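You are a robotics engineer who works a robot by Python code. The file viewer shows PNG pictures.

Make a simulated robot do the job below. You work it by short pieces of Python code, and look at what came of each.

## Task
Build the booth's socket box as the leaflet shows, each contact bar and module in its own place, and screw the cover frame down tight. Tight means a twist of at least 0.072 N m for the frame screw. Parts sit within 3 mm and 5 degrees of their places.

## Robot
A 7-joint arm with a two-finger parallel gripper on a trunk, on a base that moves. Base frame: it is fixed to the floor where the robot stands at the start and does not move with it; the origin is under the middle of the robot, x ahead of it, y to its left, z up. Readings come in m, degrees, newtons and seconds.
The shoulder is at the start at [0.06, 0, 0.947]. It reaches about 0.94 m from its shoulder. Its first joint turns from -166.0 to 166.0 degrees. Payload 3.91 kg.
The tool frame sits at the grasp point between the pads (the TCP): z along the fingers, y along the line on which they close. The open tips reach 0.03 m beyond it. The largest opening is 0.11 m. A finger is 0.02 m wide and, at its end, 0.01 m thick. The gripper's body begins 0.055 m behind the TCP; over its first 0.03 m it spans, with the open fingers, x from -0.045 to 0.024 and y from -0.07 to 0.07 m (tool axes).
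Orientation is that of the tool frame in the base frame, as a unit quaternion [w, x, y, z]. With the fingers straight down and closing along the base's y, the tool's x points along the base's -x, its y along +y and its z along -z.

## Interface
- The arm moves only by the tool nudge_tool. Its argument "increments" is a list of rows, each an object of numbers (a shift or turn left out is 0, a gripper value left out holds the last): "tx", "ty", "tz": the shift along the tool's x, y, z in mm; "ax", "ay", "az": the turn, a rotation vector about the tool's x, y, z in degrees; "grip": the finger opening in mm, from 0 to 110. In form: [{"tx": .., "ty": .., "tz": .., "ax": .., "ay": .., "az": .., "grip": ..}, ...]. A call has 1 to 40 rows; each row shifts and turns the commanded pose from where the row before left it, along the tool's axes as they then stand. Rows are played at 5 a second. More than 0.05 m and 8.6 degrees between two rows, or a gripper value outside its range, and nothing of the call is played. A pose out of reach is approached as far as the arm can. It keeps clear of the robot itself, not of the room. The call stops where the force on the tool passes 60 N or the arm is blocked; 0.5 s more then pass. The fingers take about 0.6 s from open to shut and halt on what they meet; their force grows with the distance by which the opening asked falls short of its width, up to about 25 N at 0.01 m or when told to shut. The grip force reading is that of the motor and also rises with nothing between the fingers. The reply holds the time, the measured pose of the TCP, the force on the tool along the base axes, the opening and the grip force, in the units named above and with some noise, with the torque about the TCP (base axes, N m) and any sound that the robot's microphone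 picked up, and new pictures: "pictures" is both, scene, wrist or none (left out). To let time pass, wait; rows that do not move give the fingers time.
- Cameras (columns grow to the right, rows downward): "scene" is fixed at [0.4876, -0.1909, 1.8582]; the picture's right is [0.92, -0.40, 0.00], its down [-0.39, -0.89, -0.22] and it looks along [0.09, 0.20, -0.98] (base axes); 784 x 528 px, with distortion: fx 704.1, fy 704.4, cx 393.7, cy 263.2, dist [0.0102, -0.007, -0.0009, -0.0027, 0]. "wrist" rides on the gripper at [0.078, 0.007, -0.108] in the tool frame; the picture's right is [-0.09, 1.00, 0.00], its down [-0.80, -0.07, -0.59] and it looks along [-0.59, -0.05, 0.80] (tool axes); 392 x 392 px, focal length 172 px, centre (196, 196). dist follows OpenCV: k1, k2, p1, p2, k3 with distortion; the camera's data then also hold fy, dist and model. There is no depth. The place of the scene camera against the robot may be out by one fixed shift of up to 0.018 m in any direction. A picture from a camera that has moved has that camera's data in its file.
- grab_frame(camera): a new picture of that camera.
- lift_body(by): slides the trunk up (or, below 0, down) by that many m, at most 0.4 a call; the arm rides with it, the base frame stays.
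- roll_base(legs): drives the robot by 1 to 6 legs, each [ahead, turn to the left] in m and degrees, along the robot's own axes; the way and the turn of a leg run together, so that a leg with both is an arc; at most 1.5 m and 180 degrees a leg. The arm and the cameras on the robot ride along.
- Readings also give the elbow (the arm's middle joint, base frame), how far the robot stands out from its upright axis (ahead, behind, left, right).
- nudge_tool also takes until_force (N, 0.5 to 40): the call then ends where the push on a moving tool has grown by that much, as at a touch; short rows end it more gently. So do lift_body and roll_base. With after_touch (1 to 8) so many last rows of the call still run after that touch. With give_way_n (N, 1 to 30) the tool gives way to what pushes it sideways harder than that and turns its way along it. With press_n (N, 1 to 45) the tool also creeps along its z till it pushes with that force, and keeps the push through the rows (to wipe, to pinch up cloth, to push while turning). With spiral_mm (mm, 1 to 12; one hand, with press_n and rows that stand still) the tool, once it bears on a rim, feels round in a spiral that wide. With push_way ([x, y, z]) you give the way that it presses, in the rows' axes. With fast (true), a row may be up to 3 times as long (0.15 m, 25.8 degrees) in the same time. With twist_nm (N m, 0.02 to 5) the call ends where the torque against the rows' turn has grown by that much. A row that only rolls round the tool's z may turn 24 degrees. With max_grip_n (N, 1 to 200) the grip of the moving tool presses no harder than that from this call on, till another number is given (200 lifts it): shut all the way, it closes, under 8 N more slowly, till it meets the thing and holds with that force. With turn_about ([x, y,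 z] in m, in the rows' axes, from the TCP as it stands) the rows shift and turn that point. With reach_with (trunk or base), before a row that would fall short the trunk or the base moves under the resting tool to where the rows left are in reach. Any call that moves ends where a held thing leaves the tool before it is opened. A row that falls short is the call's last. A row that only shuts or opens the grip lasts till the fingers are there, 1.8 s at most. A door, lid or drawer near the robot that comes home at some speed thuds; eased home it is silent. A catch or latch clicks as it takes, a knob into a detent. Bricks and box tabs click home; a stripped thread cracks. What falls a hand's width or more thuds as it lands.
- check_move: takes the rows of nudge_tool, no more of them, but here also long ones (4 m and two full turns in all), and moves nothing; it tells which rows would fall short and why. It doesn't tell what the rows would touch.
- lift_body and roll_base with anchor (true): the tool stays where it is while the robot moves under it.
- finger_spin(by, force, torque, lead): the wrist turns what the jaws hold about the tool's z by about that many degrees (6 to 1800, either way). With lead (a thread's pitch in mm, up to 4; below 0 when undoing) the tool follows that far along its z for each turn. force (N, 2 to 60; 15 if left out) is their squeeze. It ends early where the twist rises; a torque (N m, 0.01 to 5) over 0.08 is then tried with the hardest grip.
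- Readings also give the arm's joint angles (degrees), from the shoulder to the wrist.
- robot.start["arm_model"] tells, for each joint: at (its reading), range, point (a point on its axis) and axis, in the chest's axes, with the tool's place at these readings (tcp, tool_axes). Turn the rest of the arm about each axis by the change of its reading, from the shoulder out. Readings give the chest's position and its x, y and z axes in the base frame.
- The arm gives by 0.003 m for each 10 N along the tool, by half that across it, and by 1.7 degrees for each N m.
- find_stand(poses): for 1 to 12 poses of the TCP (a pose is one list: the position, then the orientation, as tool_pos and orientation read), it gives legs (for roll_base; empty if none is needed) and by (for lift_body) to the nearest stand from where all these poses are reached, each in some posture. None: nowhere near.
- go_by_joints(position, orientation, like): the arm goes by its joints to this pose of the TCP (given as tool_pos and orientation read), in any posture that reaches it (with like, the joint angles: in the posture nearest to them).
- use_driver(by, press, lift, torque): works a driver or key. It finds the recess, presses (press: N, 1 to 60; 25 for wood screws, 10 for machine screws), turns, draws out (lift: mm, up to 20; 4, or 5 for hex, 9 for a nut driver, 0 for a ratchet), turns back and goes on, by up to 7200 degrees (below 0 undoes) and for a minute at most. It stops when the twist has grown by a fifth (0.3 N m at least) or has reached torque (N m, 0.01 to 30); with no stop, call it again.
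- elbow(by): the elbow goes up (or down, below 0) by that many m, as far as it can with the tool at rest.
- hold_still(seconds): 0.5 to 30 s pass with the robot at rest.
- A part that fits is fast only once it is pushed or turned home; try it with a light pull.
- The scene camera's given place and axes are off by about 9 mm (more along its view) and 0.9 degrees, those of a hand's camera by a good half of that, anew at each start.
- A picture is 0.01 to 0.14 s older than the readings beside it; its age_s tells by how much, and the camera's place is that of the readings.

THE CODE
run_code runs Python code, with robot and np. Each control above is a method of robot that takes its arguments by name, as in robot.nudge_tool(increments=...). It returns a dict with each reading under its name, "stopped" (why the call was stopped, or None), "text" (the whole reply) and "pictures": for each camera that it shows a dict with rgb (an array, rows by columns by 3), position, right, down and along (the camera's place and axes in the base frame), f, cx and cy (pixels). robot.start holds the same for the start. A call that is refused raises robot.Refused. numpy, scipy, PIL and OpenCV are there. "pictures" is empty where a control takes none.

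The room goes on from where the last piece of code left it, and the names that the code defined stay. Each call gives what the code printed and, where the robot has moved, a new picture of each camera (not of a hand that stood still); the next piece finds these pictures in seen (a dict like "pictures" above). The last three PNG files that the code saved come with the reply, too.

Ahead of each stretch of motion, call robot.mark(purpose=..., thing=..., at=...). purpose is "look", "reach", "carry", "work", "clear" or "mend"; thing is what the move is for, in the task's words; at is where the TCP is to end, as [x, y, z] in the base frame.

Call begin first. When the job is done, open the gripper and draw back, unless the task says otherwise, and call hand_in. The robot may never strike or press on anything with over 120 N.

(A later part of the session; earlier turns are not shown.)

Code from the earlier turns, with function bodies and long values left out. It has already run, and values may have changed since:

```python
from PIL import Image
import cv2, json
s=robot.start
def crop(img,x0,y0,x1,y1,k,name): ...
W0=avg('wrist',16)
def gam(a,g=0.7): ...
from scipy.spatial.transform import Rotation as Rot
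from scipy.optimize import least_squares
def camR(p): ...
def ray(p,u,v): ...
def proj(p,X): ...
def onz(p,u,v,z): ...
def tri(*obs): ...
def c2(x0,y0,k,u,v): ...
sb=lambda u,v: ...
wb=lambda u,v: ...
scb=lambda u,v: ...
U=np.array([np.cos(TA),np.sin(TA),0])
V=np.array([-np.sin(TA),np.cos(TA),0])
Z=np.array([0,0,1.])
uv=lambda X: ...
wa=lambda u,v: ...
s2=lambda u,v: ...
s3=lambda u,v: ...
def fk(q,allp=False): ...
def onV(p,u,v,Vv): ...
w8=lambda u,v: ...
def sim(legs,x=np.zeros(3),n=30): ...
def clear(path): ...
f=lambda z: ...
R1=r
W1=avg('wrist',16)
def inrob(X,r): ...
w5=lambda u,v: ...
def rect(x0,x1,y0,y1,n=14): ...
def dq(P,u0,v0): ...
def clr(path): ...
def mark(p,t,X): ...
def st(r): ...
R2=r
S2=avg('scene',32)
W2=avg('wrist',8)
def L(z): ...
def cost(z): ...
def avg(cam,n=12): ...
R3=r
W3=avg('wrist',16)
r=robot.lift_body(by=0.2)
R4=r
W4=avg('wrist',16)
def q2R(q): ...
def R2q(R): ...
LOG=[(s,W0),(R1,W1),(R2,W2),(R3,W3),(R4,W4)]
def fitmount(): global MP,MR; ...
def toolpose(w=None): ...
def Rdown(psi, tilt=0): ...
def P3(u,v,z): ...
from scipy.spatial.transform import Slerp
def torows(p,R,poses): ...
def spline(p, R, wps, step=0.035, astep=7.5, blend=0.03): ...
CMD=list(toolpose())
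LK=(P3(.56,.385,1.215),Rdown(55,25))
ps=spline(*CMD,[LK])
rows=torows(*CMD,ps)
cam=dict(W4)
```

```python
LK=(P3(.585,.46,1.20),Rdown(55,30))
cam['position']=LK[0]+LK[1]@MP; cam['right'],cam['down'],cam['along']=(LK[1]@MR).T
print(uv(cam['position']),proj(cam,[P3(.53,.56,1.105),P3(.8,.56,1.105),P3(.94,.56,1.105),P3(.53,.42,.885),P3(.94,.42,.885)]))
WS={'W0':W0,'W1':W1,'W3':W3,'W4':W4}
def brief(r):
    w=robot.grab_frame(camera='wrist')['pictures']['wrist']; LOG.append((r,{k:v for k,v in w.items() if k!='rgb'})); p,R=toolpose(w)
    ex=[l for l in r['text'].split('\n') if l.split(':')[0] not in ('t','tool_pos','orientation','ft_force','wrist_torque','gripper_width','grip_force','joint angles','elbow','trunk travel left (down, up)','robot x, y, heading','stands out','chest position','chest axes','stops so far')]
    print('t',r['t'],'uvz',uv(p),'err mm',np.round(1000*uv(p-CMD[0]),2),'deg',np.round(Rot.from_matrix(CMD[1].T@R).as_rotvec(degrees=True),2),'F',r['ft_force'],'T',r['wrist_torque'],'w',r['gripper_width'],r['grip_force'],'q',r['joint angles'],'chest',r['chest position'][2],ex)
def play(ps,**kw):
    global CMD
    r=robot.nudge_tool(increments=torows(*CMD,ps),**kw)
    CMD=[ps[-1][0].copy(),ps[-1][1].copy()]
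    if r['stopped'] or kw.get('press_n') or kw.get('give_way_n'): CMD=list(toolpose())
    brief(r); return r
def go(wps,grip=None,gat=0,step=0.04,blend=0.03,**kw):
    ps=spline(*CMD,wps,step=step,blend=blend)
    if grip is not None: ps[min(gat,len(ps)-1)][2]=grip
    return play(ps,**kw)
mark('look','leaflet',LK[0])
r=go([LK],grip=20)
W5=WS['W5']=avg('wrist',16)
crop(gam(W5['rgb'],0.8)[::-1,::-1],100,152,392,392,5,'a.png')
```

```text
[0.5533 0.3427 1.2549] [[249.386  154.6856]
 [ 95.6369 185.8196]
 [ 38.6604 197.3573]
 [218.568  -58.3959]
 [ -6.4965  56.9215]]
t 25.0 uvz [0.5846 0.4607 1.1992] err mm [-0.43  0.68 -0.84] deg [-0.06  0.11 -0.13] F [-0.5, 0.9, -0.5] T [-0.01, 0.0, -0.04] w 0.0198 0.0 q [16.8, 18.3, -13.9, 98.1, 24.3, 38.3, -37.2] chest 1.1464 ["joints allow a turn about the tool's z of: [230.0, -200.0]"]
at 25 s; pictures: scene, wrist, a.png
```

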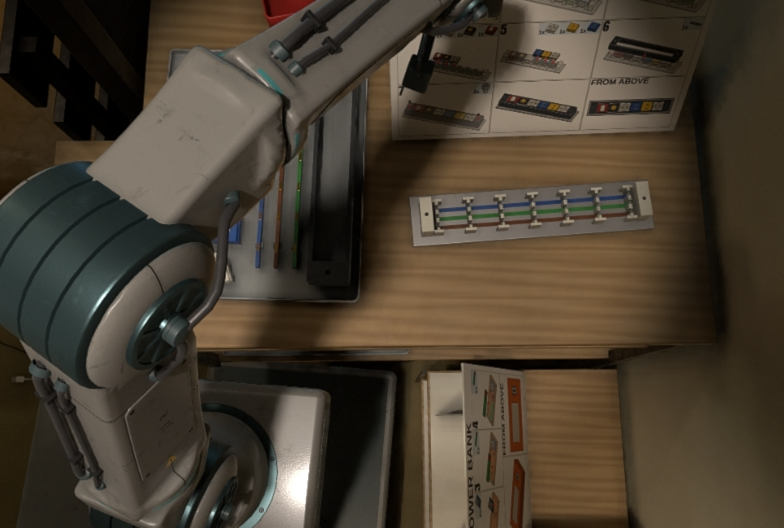

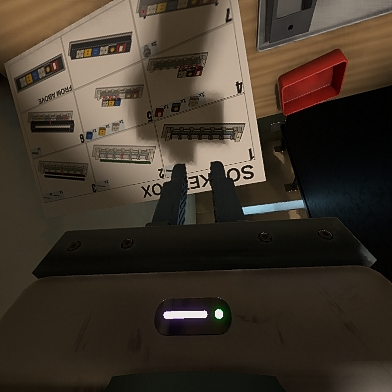

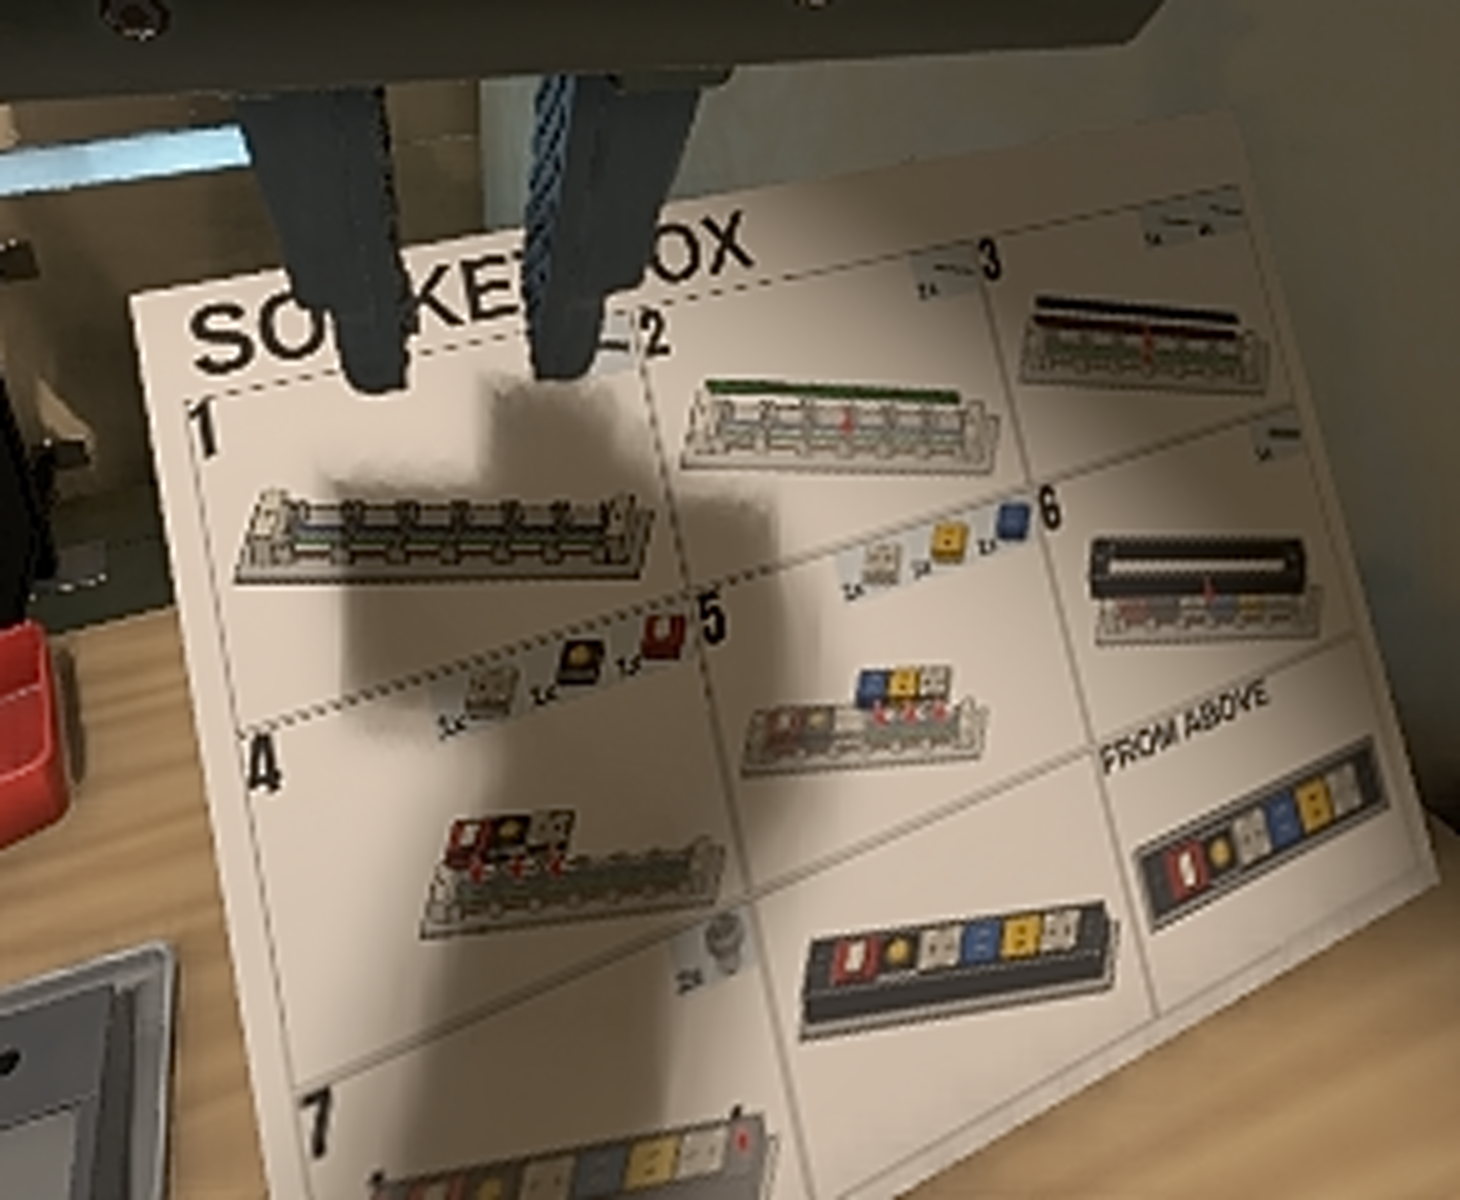

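```python
from scipy.ndimage import map_coordinates, gaussian_filter
# features: name -> (scene px, z guess, kind, radius m)
t3=lambda u,v:c2(0,0,3,u,v)
FE={'fh1':(sb(751,929),.917,'d',.003),'fh2':(sb(790,107),.917,'d',.003),'bh1':(scb(133,245),.915,'d',.003),'bh2':(scb(1220,165),.915,'d',.003),
'sA1':(sb(319,397),.907,'d',.003),'sA2':(sb(308,445),.907,'d',.003),'sB1':(t3(623,791),.907,'d',.003),'sB2':(t3(634,829),.907,'d',.003),
'y1':(sb(342,275),.907,'d',.004),'y2':(sb(386,276),.907,'d',.004),'rock':(sb(338,581),.909,'w',.015),'btn':(sb(350,132),.909,'y',.012),
'usb':(sb(326,743),.907,'u',.014)}
def blob(img,u,v,kind,rad):
    a=np.asarray(img,float)
    g={'d':-a[...,0]-a[...,1],'w':a[...,1],'y':a[...,0]-a[...,2],'u':(a[...,0]-a[...,2])/(a.sum(2)+20)}[kind]
    yy,xx=np.mgrid[:a.shape[0],:a.shape[1]]
    if kind=='d':
        gs=gaussian_filter(g,max(.7,rad*.5))-gaussian_filter(g,rad*1.2+1); m=np.hypot(xx-u,yy-v)<3.2; i=np.argmax(np.where(m,gs,-1e9)); v,u=divmod(i,a.shape[1])
    for _ in range(5):
        d=np.hypot(xx-u,yy-v); m=d<rad+1.2
        bg=np.median(g[(d>=rad+.5)&(d<rad+1.8)]) if kind=='d' else np.percentile(g[m],15)
        pk=g[m].max() if kind=='d' else np.percentile(g[m],85)
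        w=np.clip((g-bg)/(pk-bg)-(.15 if kind=='d' else .35),0,.85 if kind=='d' else .35)*m; u,v=(w*xx).sum()/w.sum(),(w*yy).sum()/w.sum()
    return u,v
CW=np.zeros(6); CS=np.zeros(6); PP=np.zeros(2)
def fix(p,c=None):
    wr=p['f']<300
    if c is None: c=CW if wr else CS
    q=dict(p); R=Rot.from_matrix(camR(p).T).as_matrix(); q['position']=p['position']+R@c[:3]
    q['right'],q['down'],q['along']=(R@Rot.from_rotvec(c[3:6]).as_matrix()).T
    if wr: q['cx']=q['cy']=195.5
    return q
def sheet(items,name,h=9,k=8,cols=10):
    T=[]
    for lab,img,u,v in items:
        M=np.array([[1/k,0,u-h+.5/k],[0,1/k,v-h+.5/k]]); t=cv2.warpAffine(gam(img,.7).astype(np.float32),M,(2*h*k,2*h*k),flags=cv2.INTER_CUBIC|cv2.WARP_INVERSE_MAP)
        t=np.ascontiguousarray(np.clip(t,0,255).astype(np.uint8)); cv2.circle(t,(h*k,h*k),2,(255,0,255),-1); cv2.putText(t,lab,(2,12),0,.45,(0,255,255),1); T.append(t)
    while len(T)%cols: T.append(0*T[0])
    Image.fromarray(np.concatenate([np.concatenate(T[i:i+cols],1) for i in range(0,len(T),cols)],0)).save(name)
WS['S2']=S2; OB={}; XS={}
for n,(px,z,kind,rad) in FE.items():
    OB['S2',n]=blob(S2['rgb'],*px,kind,rad*704); XS[n]=onz(S2,*OB['S2',n],z)
seed={'W0':{'fh1':wb(228,764),'fh2':wb(770,965),'bh1':wb(245,1042),'sA1':wb(897,527),'sA2':wb(866,502),'sB1':wb(497,312),'sB2':wb(440,312),'y2':wb(934,626),'rock':wb(727,490),'usb':wb(596,428)},
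'W3':{'fh1':wa(688,284),'fh2':wa(786,837),'bh1':wa(465,535),'sB1':wa(1090,244),'sB2':wa(1079,191),'rock':wa(1034,528),'usb':wa(1043,398),'btn':wa(1025,793),'y2':wa(1005,722),'y1':wa(1031,720),'sA1':wa(1048,648),'sA2':wa(1056,618)},
'W1':{'bh1':wa(1518,722)},'W4':{'bh1':c2(0,100,6,851,80),'bh2':c2(0,100,6,322,230)}}
for w,d in seed.items():
    for n,px in d.items():
        dep=(XS[n]-WS[w]['position'])@WS[w]['along']; OB[w,n]=blob(WS[w]['rgb'],*px,FE[n][2],FE[n][3]*171.6/dep)
sheet([(w+n,WS[w]['rgb'],*p) for (w,n),p in OB.items()],'a.png')
def bundle(extra=None):
    global CW,CS
    names=sorted({n for w,n in OB})
    def res(x):
        cams={w:fix(WS[w],x[:6] if w[0]=='W' else x[6:12]) for w in {w for w,n in OB}}
        X=x[12:].reshape(-1,3)
        e=[(proj(cams[w],X[names.index(n)])[0]-p)/.3 for (w,n),p in OB.items()]
        return np.r_[np.ravel(e),x[:3]/.004,x[3:6]/.007,x[6:9]/.01,x[9:12]/.012,extra(x[:6]) if extra else []]
    o=least_squares(res,np.r_[CW,CS,np.ravel([XS[n] for n in names])],loss='soft_l1',x_scale=.001)
    CW,CS=o.x[:6],o.x[6:12]; sd=np.sqrt(np.diag(np.linalg.inv(o.jac.T@o.jac)))
    for i,n in enumerate(names): XS[n]=o.x[12+3*i:15+3*i]; print(n,uv(XS[n]),np.round(1000*sd[12+3*i:15+3*i],1))
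    print('CW',CW,sd[:6],'CS',CS)
    e=o.fun[:2*len(OB)].reshape(-1,2)*.3; print('rms',e.std(),[(k,np.round(x,1)) for k,x in zip(OB,e) if np.abs(x).max()>.6])
bundle()
```

```text
bh1 [0.5768 0.2947 0.9197] [2.4 2.8 6.1]
bh2 [0.881  0.3136 0.935 ] [5.7 5.3 7.3]
btn [0.2852 0.5147 0.9104] [2.9 3.4 7.6]
fh1 [0.4388 0.2122 0.9165] [1.4 1.7 6.3]
fh2 [0.4485 0.5218 0.917 ] [3.6 2.5 6.7]
rock [0.2882 0.3413 0.909 ] [1.5 1.3 6.6]
sA1 [0.2781 0.4119 0.9076] [2.  1.7 6.6]
sA2 [0.275  0.3934 0.9074] [1.8 1.6 6.6]
sB1 [0.27   0.2269 0.9059] [0.6 0.6 6.5]
sB2 [0.2759 0.2088 0.9057] [0.6 0.5 6.4]
usb [0.2863 0.2819 0.9062] [1.  1.  6.6]
y1 [0.2847 0.4587 0.909 ] [2.4 3.5 8.2]
y2 [0.3004 0.4591 0.9074] [2.5 2.  6.7]
CW [-0.0041  0.0015  0.0039  0.0007 -0.0075 -0.0053] [0.0015 0.0033 0.0046 0.0035 0.0055 0.0054] CS [-0.0006 -0.0031 -0.0153 -0.0067  0.0062 -0.0072]
rms 0.15593266012568485 [(('W4', 'bh2'), array([ 0. , -1.1]))]
at 25 s; pictures: a.png
```

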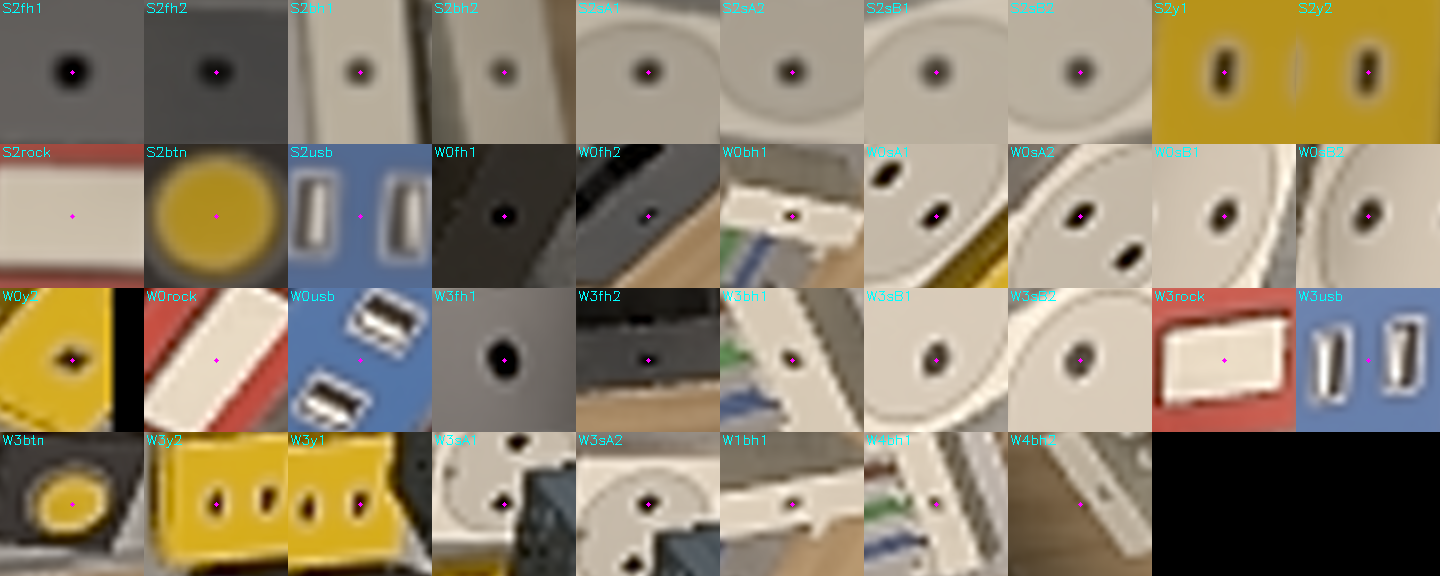

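```python
OB['W4','bh2']=c2(0,100,6,322,230)
def overlay(p,box,k,lines=(),pts=(),name='a.png',g=.7,ret=False):
    x0,y0,x1,y1=box
    a=np.ascontiguousarray(np.clip(cv2.resize(gam(p['rgb'],g)[y0:y1,x0:x1].astype(np.float32),None,fx=k,fy=k,interpolation=cv2.INTER_CUBIC),0,255).astype(np.uint8))
    f=lambda X:np.round(((proj(p,X)-[x0,y0]+.5)*k-.5)*16).astype(np.int32)
    for l in lines: cv2.polylines(a,[f(l)],False,(255,0,255),1,cv2.LINE_AA,4)
    for X in pts: cv2.circle(a,tuple(int(v) for v in f(X)[0]),40,(0,255,255),-1,cv2.LINE_AA,4)
    if ret: return a
    Image.fromarray(a).save(name)
def fing(w,width):
    p,R=toolpose(w); return [np.array([[.01,y,0],[.01,y,.03],[-.01,y,.03],[-.01,y,0]])@R.T+p for y in (-width/2,width/2)]
a=overlay(fix(W2),(100,145,160,205),10,fing(W2,.11),ret=True,g=.5); b=overlay(fix(W1),(245,145,305,205),10,fing(W1,.11),ret=True,g=.5)
c=overlay(fix(W5),(168,145,228,205),10,fing(W5,.02),ret=True,g=.5); d=overlay(fix(W4),(245,145,305,205),10,fing(W4,.11),ret=True,g=.5)
Image.fromarray(np.concatenate([np.concatenate([a,b],1),np.concatenate([c,d],1)],0)).save('a.png')
```

```text
at 25 s; pictures: a.png
```

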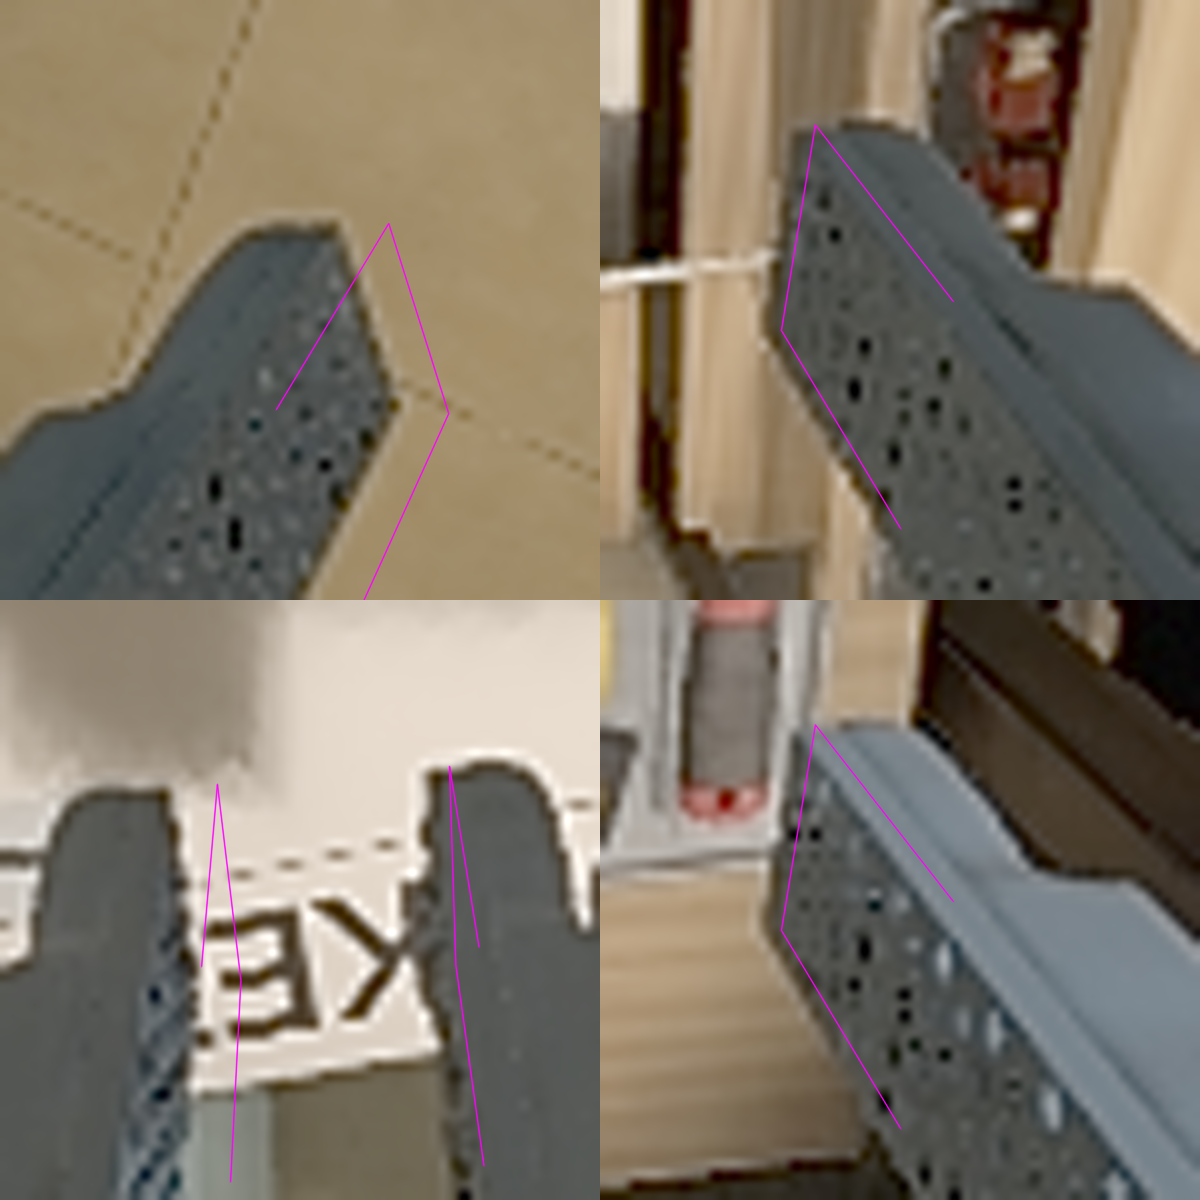

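```python
FO=[([.01,-.055,.03],(133.35,167.05)),([-.01,-.055,.03],(139.25,184.85)),([.01,.055,.03],(264.05,157.55)),([-.01,.055,.03],(260.75,177.55)),([.01,-.01,.03],(184.35,163.55)),([.01,.01,.03],(210.25,161.75))]
def toolcam(c=None):
    return fix(dict(f=171.6,cx=196.,cy=196.,position=MP,right=MR[:,0],down=MR[:,1],along=MR[:,2]),c)
OB.pop(('W1','bh1'),None)
SAME=[('bh1','bh2'),('fh1','fh2'),('sA1','sA2'),('sA1','sB1'),('sB1','sB2'),('y1','y2')]
ZK={}; XO=np.zeros(4)
def shift(p,o):
    q=dict(p); R=Rot.from_euler('z',o[2]).as_matrix(); q['position']=p['position']+[o[0],o[1],0]
    for k in ('right','down','along'): q[k]=R@p[k]
    return q
def bundle(show=True):
    global CW,CS,XO
    names=sorted({n for w,n in OB}); ws=sorted({w for w,n in OB}); keys=[k for w in ws for k in OB if k[0]==w]
    idx={w:[names.index(k[1]) for k in keys if k[0]==w] for w in ws}; pix={w:np.array([OB[k] for k in keys if k[0]==w]) for w in ws}
    def res(x):
        X=x[16:].reshape(-1,3); g=lambda n:X[names.index(n)]
        e=[((proj(fix(shift(WS[w],x[12:15]) if w=='W0' else WS[w],x[:6] if w[0]=='W' else x[6:12]),X[idx[w]])-pix[w])/.3).ravel() for w in ws]
        F=np.array([f[0] for f in FO]); F[:,1]+=np.sign(F[:,1])*x[15]
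        return np.r_[np.concatenate(e),x[:3]/.004,x[3:6]/.007,x[6:9]/.01,x[9:12]/.012,x[12:15]/[.005,.005,.01],((proj(toolcam(x[:6]),F)-[f[1] for f in FO])/[.35,.6]).ravel(),
          [(g(a)[2]-g(b)[2])/.0002 for a,b in SAME],[(g(a)[2]-z)/.0005 for a,z in ZK.items()]]
    o=least_squares(res,np.r_[CW,CS,XO,np.ravel([XS[n] for n in names])],loss='soft_l1',x_scale=.001)
    CW,CS,XO=o.x[:6],o.x[6:12],o.x[12:16]; sd=np.sqrt(np.diag(np.linalg.inv(o.jac.T@o.jac)))
    for i,n in enumerate(names):
        XS[n]=o.x[16+3*i:19+3*i]
        if show: print(n,uv(XS[n]),np.round(1000*sd[16+3*i:19+3*i],1))
    print('CW',CW,sd[:6],'CS',CS,'XO',XO)
    e=o.fun[:2*len(OB)].reshape(-1,2)*.3; print('rms',e.std(),[(k,np.round(x,1)) for k,x in zip(keys,e) if np.abs(x).max()>.6])
def addview(w,names,name='a.png'):
    c=fix(WS[w]); it=[]
    for n in names:
        px=proj(c,XS[n])[0]; dep=(XS[n]-c['position'])@c['along']
        OB[w,n]=blob(c['rgb'],*px,FE[n][2],FE[n][3]*c['f']/dep); it.append((w+n,c['rgb'],*OB[w,n])); print(n,np.round(OB[w,n]-px,1),end='; ')
    print(); sheet(it,name,h=12,k=6)
bundle(False)
addview('W4',['fh1','rock','usb','btn','sB1','sB2'])
bundle()
for k,(a,b,c) in {'g0':(sb(617,912),wb(293,641),wa(811,293)),'g1':(sb(660,162),wb(808,852),wa(855,797)),'br0':(sb(542,911),wb(326,579),wa(868,282)),'br1':(sb(590,160),wb(857,805),wa(893,793)),'bl0':(t3(772,800),wb(365,513),wa(926,273)),'bl1':(sb(520,157),wb(908,756),wa(931,788))}.items():
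    X,e=tri((fix(S2),*a),(fix(shift(W0,XO)),*b),(fix(W3),*c)); print(k,uv(X),e)
for k,(a,b) in {'plate bl':(scb(68,406),wa(490,436)),'plate tl':(scb(50,160),wa(552,574)),'tray br':((359,301),wa(589,199)),'leaf':((392,139.5),wa(638,702))}.items():
    X,e=tri((fix(S2),*a),(fix(W3),*b)); print(k,uv(X),e)
```

```text
CW [-0.0011  0.0013  0.0045  0.0011 -0.0059 -0.0087] [0.0005 0.0006 0.0009 0.0033 0.0035 0.004 ] CS [ 0.0013 -0.0006 -0.0127 -0.0037  0.0015 -0.0098] XO [-0.0017 -0.0018  0.0015  0.0012]
rms 0.08928281331907904 []
fh1 [-0.4  0.2]; rock [-0.2 -0.2]; usb [-0.6  0.1]; btn [-0.6 -0.1]; sB1 [-0.6  0.1]; sB2 [-0.8  0.4]; 
bh1 [0.5709 0.2944 0.9228] [1.5 1.1 2.9]
bh2 [0.8759 0.3183 0.9228] [3.1 2.3 2.9]
btn [0.2817 0.5118 0.9129] [1.3 3.2 4.5]
fh1 [0.4351 0.2124 0.921 ] [0.8 0.7 2.6]
fh2 [0.4434 0.5181 0.921 ] [1.5 1.9 2.6]
rock [0.2859 0.3391 0.914 ] [0.7 1.5 3. ]
sA1 [0.2753 0.4094 0.9114] [0.9 1.8 2.7]
sA2 [0.2724 0.391  0.9114] [0.9 1.7 2.7]
sB1 [0.2687 0.2261 0.9114] [0.8 1.1 2.7]
sB2 [0.2746 0.2084 0.9114] [0.9 1.  2.7]
usb [0.2843 0.2806 0.911 ] [0.7 1.3 3.1]
y1 [0.2815 0.4559 0.9121] [1.1 2.1 2.9]
y2 [0.2974 0.4556 0.9121] [1.1 2.1 2.9]
CW [-0.0016  0.0016  0.0045  0.0032 -0.0032 -0.007 ] [0.0004 0.0004 0.0009 0.0016 0.003  0.0038] CS [ 0.     -0.0013 -0.005  -0.0039  0.0004 -0.0098] XO [-0.0004 -0.0013  0.0013  0.0012]
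rms 0.11899527180461246 []
g0 [0.385  0.2243 0.8924] [np.float64(0.2), np.float64(0.5), np.float64(0.7)]
g1 [0.3931 0.5071 0.9002] [np.float64(0.6), np.float64(0.8), np.float64(0.4)]
br0 [0.3591 0.2244 0.8931] [np.float64(0.2), np.float64(0.6), np.float64(0.5)]
br1 [0.3672 0.5078 0.9001] [np.float64(0.6), np.float64(0.9), np.float64(0.4)]
bl0 [0.3336 0.2255 0.8941] [np.float64(0.3), np.float64(0.4), np.float64(0.4)]
bl1 [0.3415 0.5085 0.8999] [np.float64(0.5), np.float64(0.8), np.float64(1.0)]
plate bl [0.5536 0.2571 0.888 ] [np.float64(0.1), np.float64(0.1)]
plate tl [0.5489 0.3311 0.8854] [np.float64(0.4), np.float64(0.4)]
tray br [0.4759 0.1773 0.8832] [np.float64(1.5), np.float64(1.5)]
leaf [0.5233 0.4191 0.8866] [np.float64(0.2), np.float64(0.2)]
at 25 s; pictures: a.png
```

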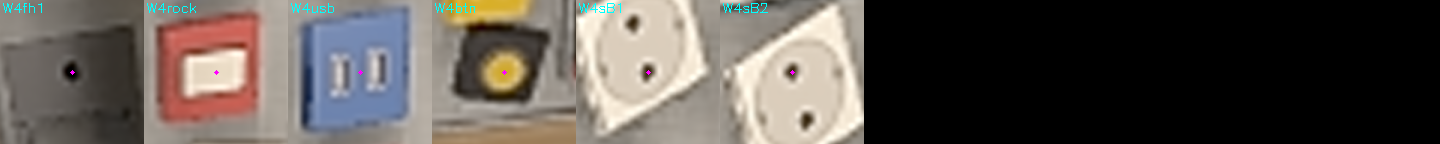

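```python
PSI_T=88.37-23.05
mark('reach','green contact bar',P3(.389,.366,.922))
r=go([(P3(.389,.366,.975),Rdown(PSI_T))],grip=12)
W6=WS['W6']=avg('wrist',12)
overlay(fix(W6),(60,0,360,240),5,[np.array([P3(.385,.2243,.899),P3(.3931,.5071,.899)])[:]]+fing(W6,.0144),[XS[n] for n in XS if n[:2] not in('bh','sB') and n!='fh1'])
```

```text
t 27.4 uvz [0.386  0.3645 0.9765] err mm [-3.02 -1.49  1.52] deg [ 0.11 -0.01  0.27] F [-0.3, -0.5, 0.3] T [0.04, -0.02, -0.02] w 0.0118 0.0 q [-3.5, 28.7, -12.1, 121.7, 11.3, 30.7, -19.5] chest 1.1464 ["joints allow a turn about the tool's z of: [240.0, -220.0]"]
at 27 s; pictures: scene, wrist, a.png
```

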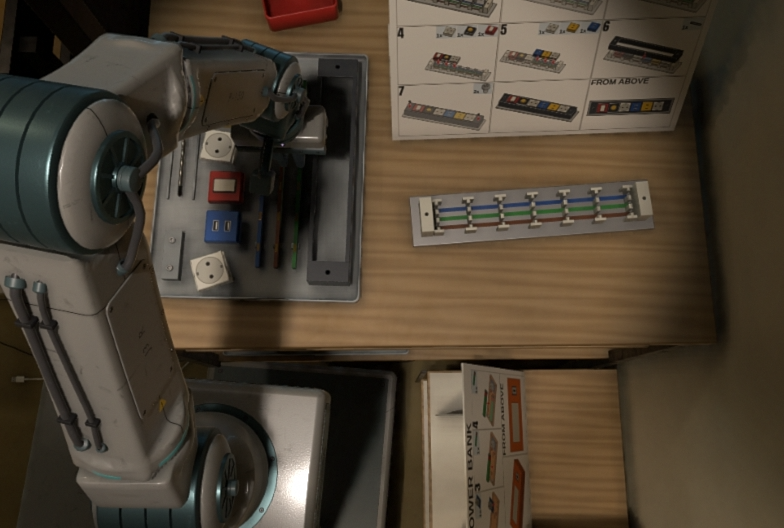

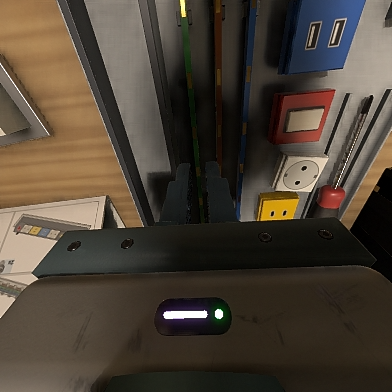

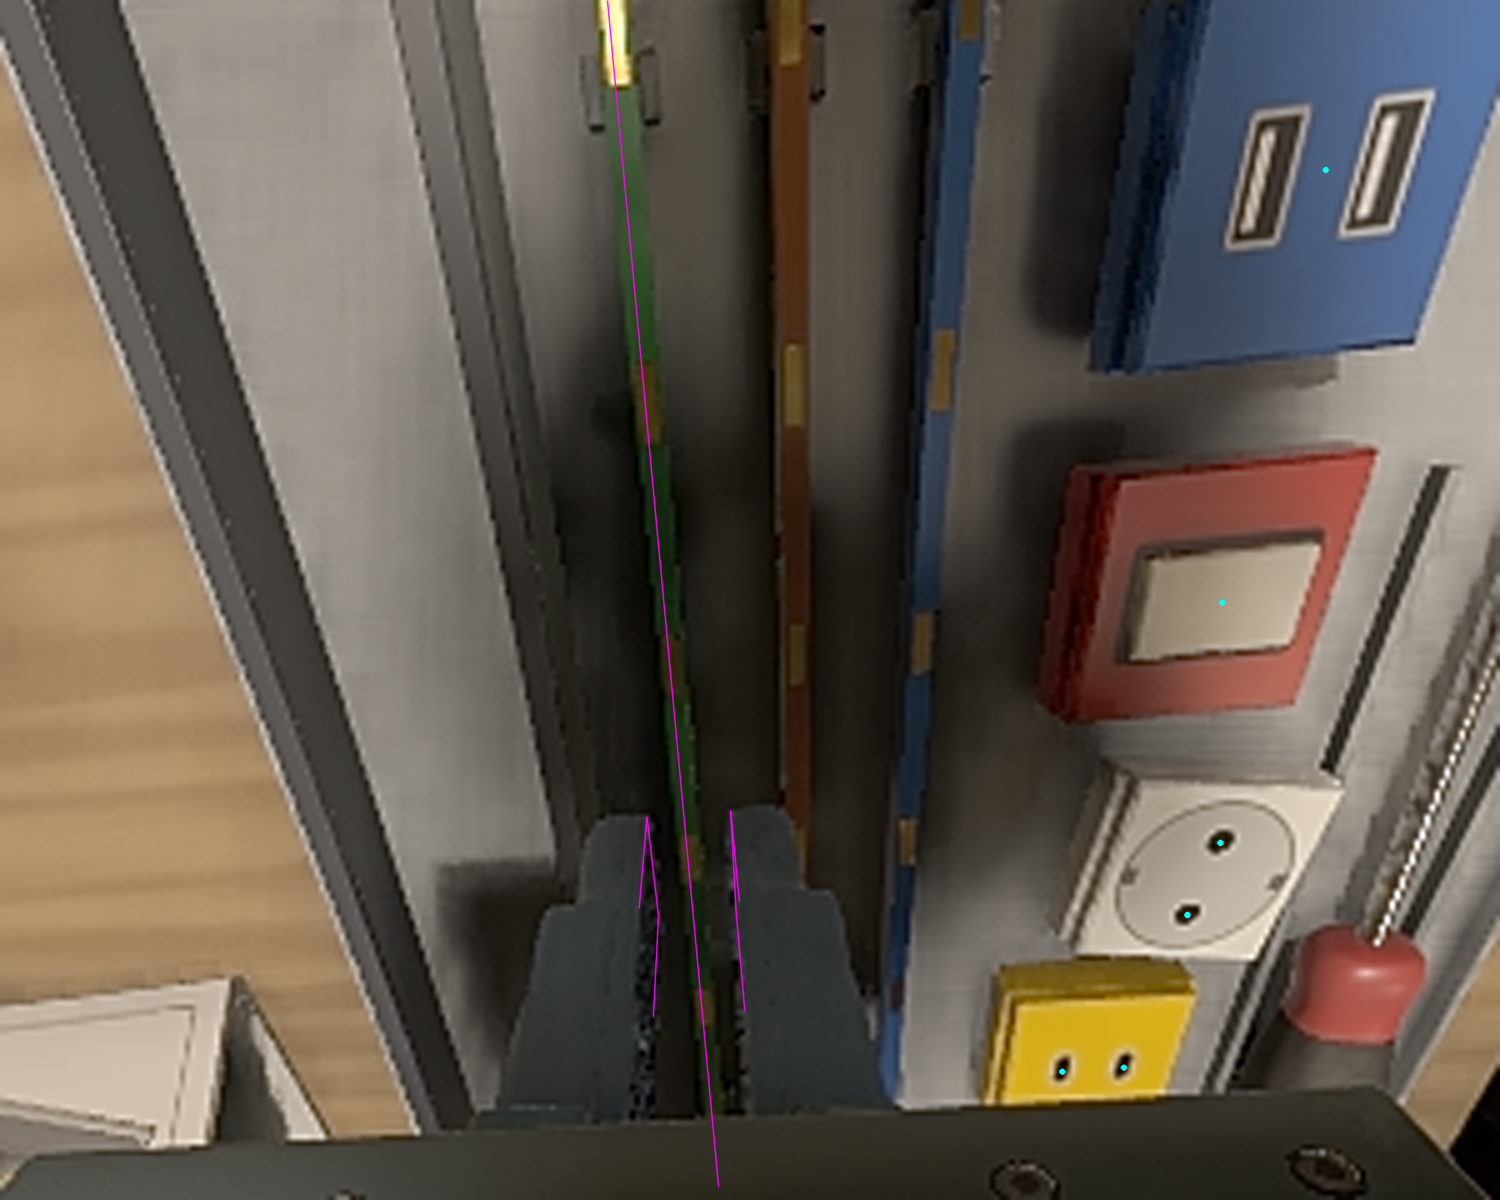

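```python
print(uv(toolpose()[0]),uv(toolpose(W6)[0]))
addview('W6',['sA1','sA2','y1','y2'])
bundle()
def frame(o,psi):
    a=np.radians(psi); return np.array(o,float),np.array([np.cos(a),np.sin(a),0]),np.array([-np.sin(a),np.cos(a),0])
def sample(p,fr,z,xs,ys):
    o,ex,ey=fr; X,Y=np.meshgrid(xs,ys); P=o*[1,1,0]+X[...,None]*ex/1000+Y[...,None]*ey/1000+z*Z
    q=proj(p,P.reshape(-1,3)).reshape(*X.shape,2).astype(np.float32)
    return cv2.remap(np.asarray(p['rgb'],np.float32),q[...,0],q[...,1],cv2.INTER_CUBIC)
def recti(p,fr,z,xr,yr,k=5,tick=10,g=.6,vl=(),hl=()):
    xs=np.arange(xr[0],xr[1],1/k); ys=np.arange(yr[1],yr[0],-1/k)
    a=np.ascontiguousarray(gam(sample(p,fr,z,xs,ys),g).astype(np.uint8))
    for x in range(int(np.ceil(xr[0]/tick))*tick,int(xr[1]),tick):
        c=int(round((x-xr[0])*k)); cv2.line(a,(c,0),(c,7),(0,255,255),1); cv2.putText(a,str(x),(c-10,19),0,.35,(0,255,255),1)
    for y in range(int(np.ceil(yr[0]/tick))*tick,int(yr[1]),tick):
        c=int(round((yr[1]-y)*k)); cv2.line(a,(0,c),(7,c),(0,255,255),1); cv2.putText(a,str(y),(9,c+4),0,.35,(0,255,255),1)
    for x in vl: a[::3,int(round((x-xr[0])*k))]=(255,0,255)
    for y in hl: a[int(round((yr[1]-y)*k)),::3]=(255,0,255)
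    return a
def save(ims,name='a.png',ax=0): Image.fromarray(np.concatenate(ims,ax)).save(name)
fb=frame(P3(.389,.366,0),PSI_T)
save([recti(c,fb,.899,(-160,160),(-35,65),k=4.5,hl=(0,),vl=(-112.5,-67.5,-22.5,22.5,67.5,112.5)) for c in (fix(S2),fix(W3),fix(W6))])
def boxframe():
    d=XS['bh2']-XS['bh1']; return (XS['bh1']+XS['bh2'])/2,np.degrees(np.arctan2(d[1],d[0]))
BO,PSI_B=boxframe(); print(uv(BO),PSI_B,np.linalg.norm(XS['bh2']-XS['bh1']))
save([recti(fix(S2),frame(BO,PSI_B),z,(-180,180),(-45,45),k=4.2,hl=(0,),vl=(-135,-90,-45,0,45,90,135)) for z in (.888,.905,.922)],'b.png')
```

```text
[0.386  0.3645 0.9765] [0.386  0.3645 0.9765]
sA1 [-0.1 -0.2]; sA2 [ 0.  -0.3]; y1 [-0.1 -0.4]; y2 [ 0.  -0.6]; 
bh1 [0.5712 0.2946 0.922 ] [1.1 1.  2.3]
bh2 [0.8766 0.3188 0.922 ] [2.5 1.9 2.3]
btn [0.2813 0.5118 0.9125] [0.9 3.  4.3]
fh1 [0.4353 0.2123 0.9203] [0.7 0.6 1.8]
fh2 [0.4431 0.5184 0.9203] [0.9 1.6 1.8]
rock [0.2856 0.3391 0.9132] [0.6 1.3 2.3]
sA1 [0.275  0.4095 0.9106] [0.7 1.2 1.6]
sA2 [0.272  0.391  0.9107] [0.7 1.1 1.6]
sB1 [0.2685 0.2258 0.9106] [0.7 0.8 1.6]
sB2 [0.2744 0.208  0.9106] [0.7 0.8 1.6]
usb [0.2841 0.2804 0.9102] [0.6 1.1 2.4]
y1 [0.2809 0.4563 0.9107] [0.7 1.4 1.6]
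y2 [0.2968 0.456  0.9107] [0.7 1.4 1.6]
CW [-0.0017  0.0016  0.0045  0.0037 -0.0026 -0.008 ] [0.0003 0.0004 0.0009 0.0013 0.0023 0.0034] CS [ 0.0011 -0.0013 -0.0059 -0.004  -0.0004 -0.0109] XO [-0.0004 -0.0018  0.0016  0.0012]
rms 0.11689270784080504 []
[0.7239 0.3067 0.922 ] -18.509414984865895 0.30639481424264176
at 27 s; pictures: a.png, b.png
```

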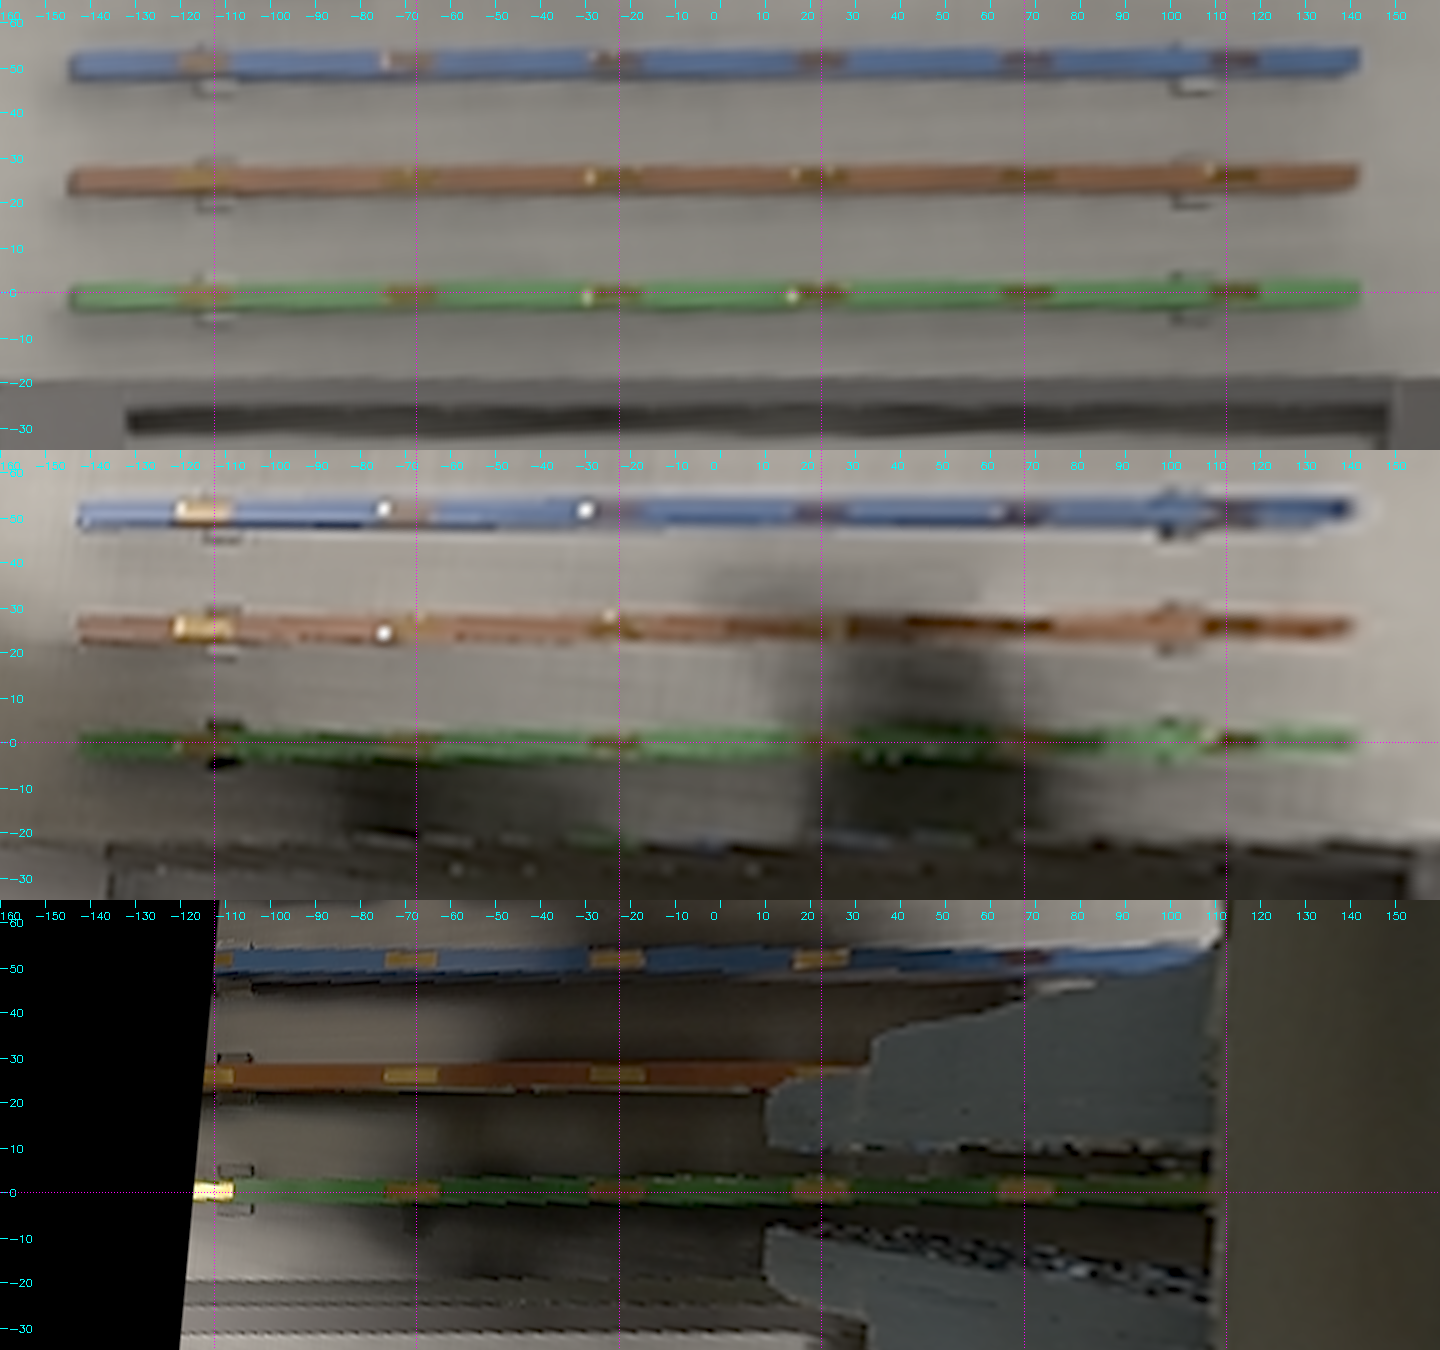

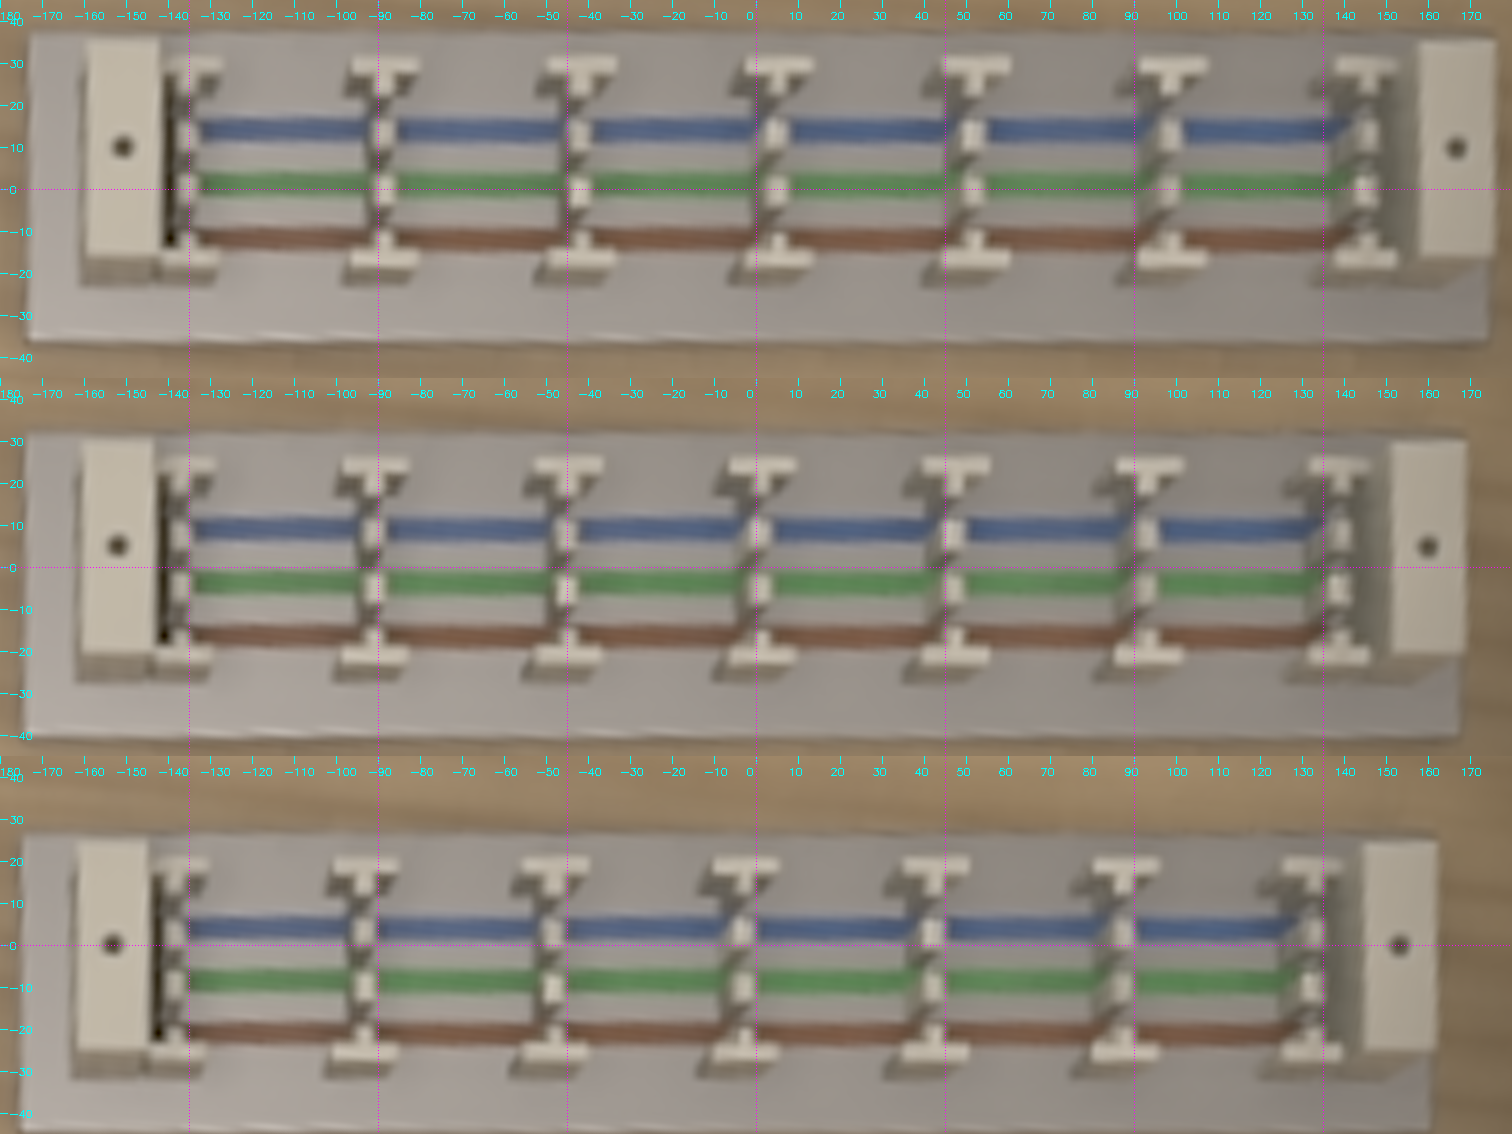

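```python
def L3(fr,x,y,z): o,ex,ey=fr; return o*[1,1,0]+ex*x/1000+ey*y/1000+z*Z
def loc(fr,X): o,ex,ey=fr; return np.round([(X-o)@ex*1000,(X-o)@ey*1000,X[2]*1000],2)
def sync():
    global CMD
    CMD=list(toolpose())
def yaw(R): return np.degrees(np.arctan2(-R[1,0],-R[0,0]))
G=L3(fb,-23.3,.4,.9225)
mark('reach','green contact bar',G); sync()
r=go([(G+.036*Z,Rdown(PSI_T)),(G+.014*Z,Rdown(PSI_T))],step=.025,blend=.008)
print(loc(fb,toolpose()[0]))
```

```text
t 28.7 uvz [0.3905 0.3449 0.9359] err mm [ 2.51  2.15 -0.55] deg [ 0.07 -0.11 -0.32] F [0.3, 0.2, 0.2] T [0.0, -0.03, 0.01] w 0.0118 0.0 q [-0.6, 32.2, -9.5, 125.7, 13.1, 23.0, -22.7] chest 1.1464 ["joints allow a turn about the tool's z of: [240.0, -220.0]"]
[-21.08  -2.05 935.95]
at 29 s; pictures: scene, wrist
```

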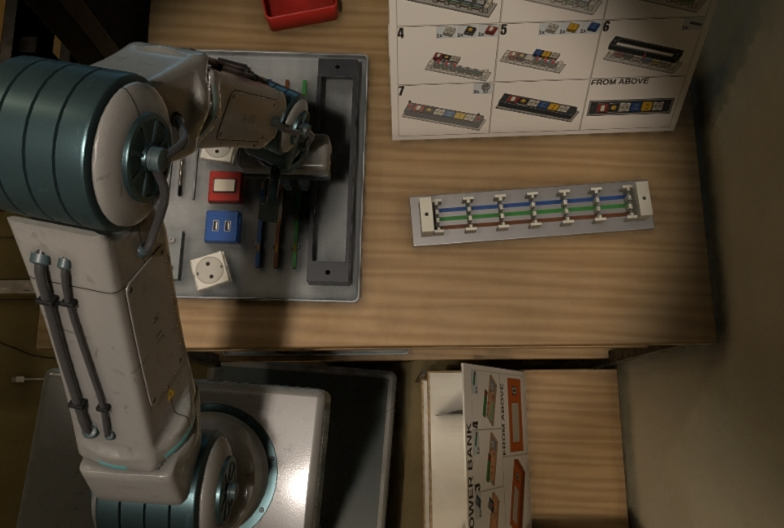

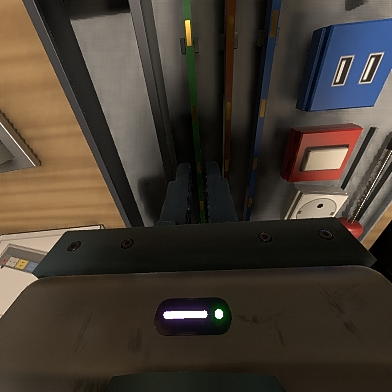

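```python
pm,Rm=toolpose(W6); pt,Rt=P3(.389,.366,.975),Rdown(PSI_T)
CMD=[pt+Rt@Rm.T@(CMD[0]-pm),Rt@Rm.T@CMD[1]]
print(loc(fb,CMD[0]),loc(fb,toolpose()[0]))
W7=WS['W7']=avg('wrist',8)
Rg=Rdown(PSI_T); Gc=G+L3(fb,-.5,-.5,-.0005)-fb[0]
r=play([[Gc+.011*Z,Rg,None],[Gc+.007*Z,Rg,None],[Gc+.003*Z,Rg,None],[Gc,Rg,None]],until_force=4)
print(loc(fb,toolpose()[0]),yaw(toolpose()[1]))
W8=WS['W8']=avg('wrist',8)
save([recti(c,fb,.899,(-160,100),(-35,65),k=5,g=.5,hl=(0,26,52),vl=(-115,-69,-23,23,69)) for c in (fix(W7),fix(W8))])
```

```text
[-21.72  -2.6  934.98] [-21.08  -2.05 935.95]
t 29.9 uvz [0.3872 0.3424 0.9235] err mm [-1.18  0.23  1.45] deg [ 0.07 -0.04  0.23] F [0.9, 0.1, -0.1] T [0.0, 0.01, -0.01] w 0.0118 0.1 q [-0.2, 33.8, -8.8, 126.1, 13.8, 21.0, -22.6] chest 1.1464 ["joints allow a turn about the tool's z of: [240.0, -220.0]"]
[-23.61   1.08 923.45] 65.09043593261565
at 30 s; pictures: scene, wrist, a.png
```

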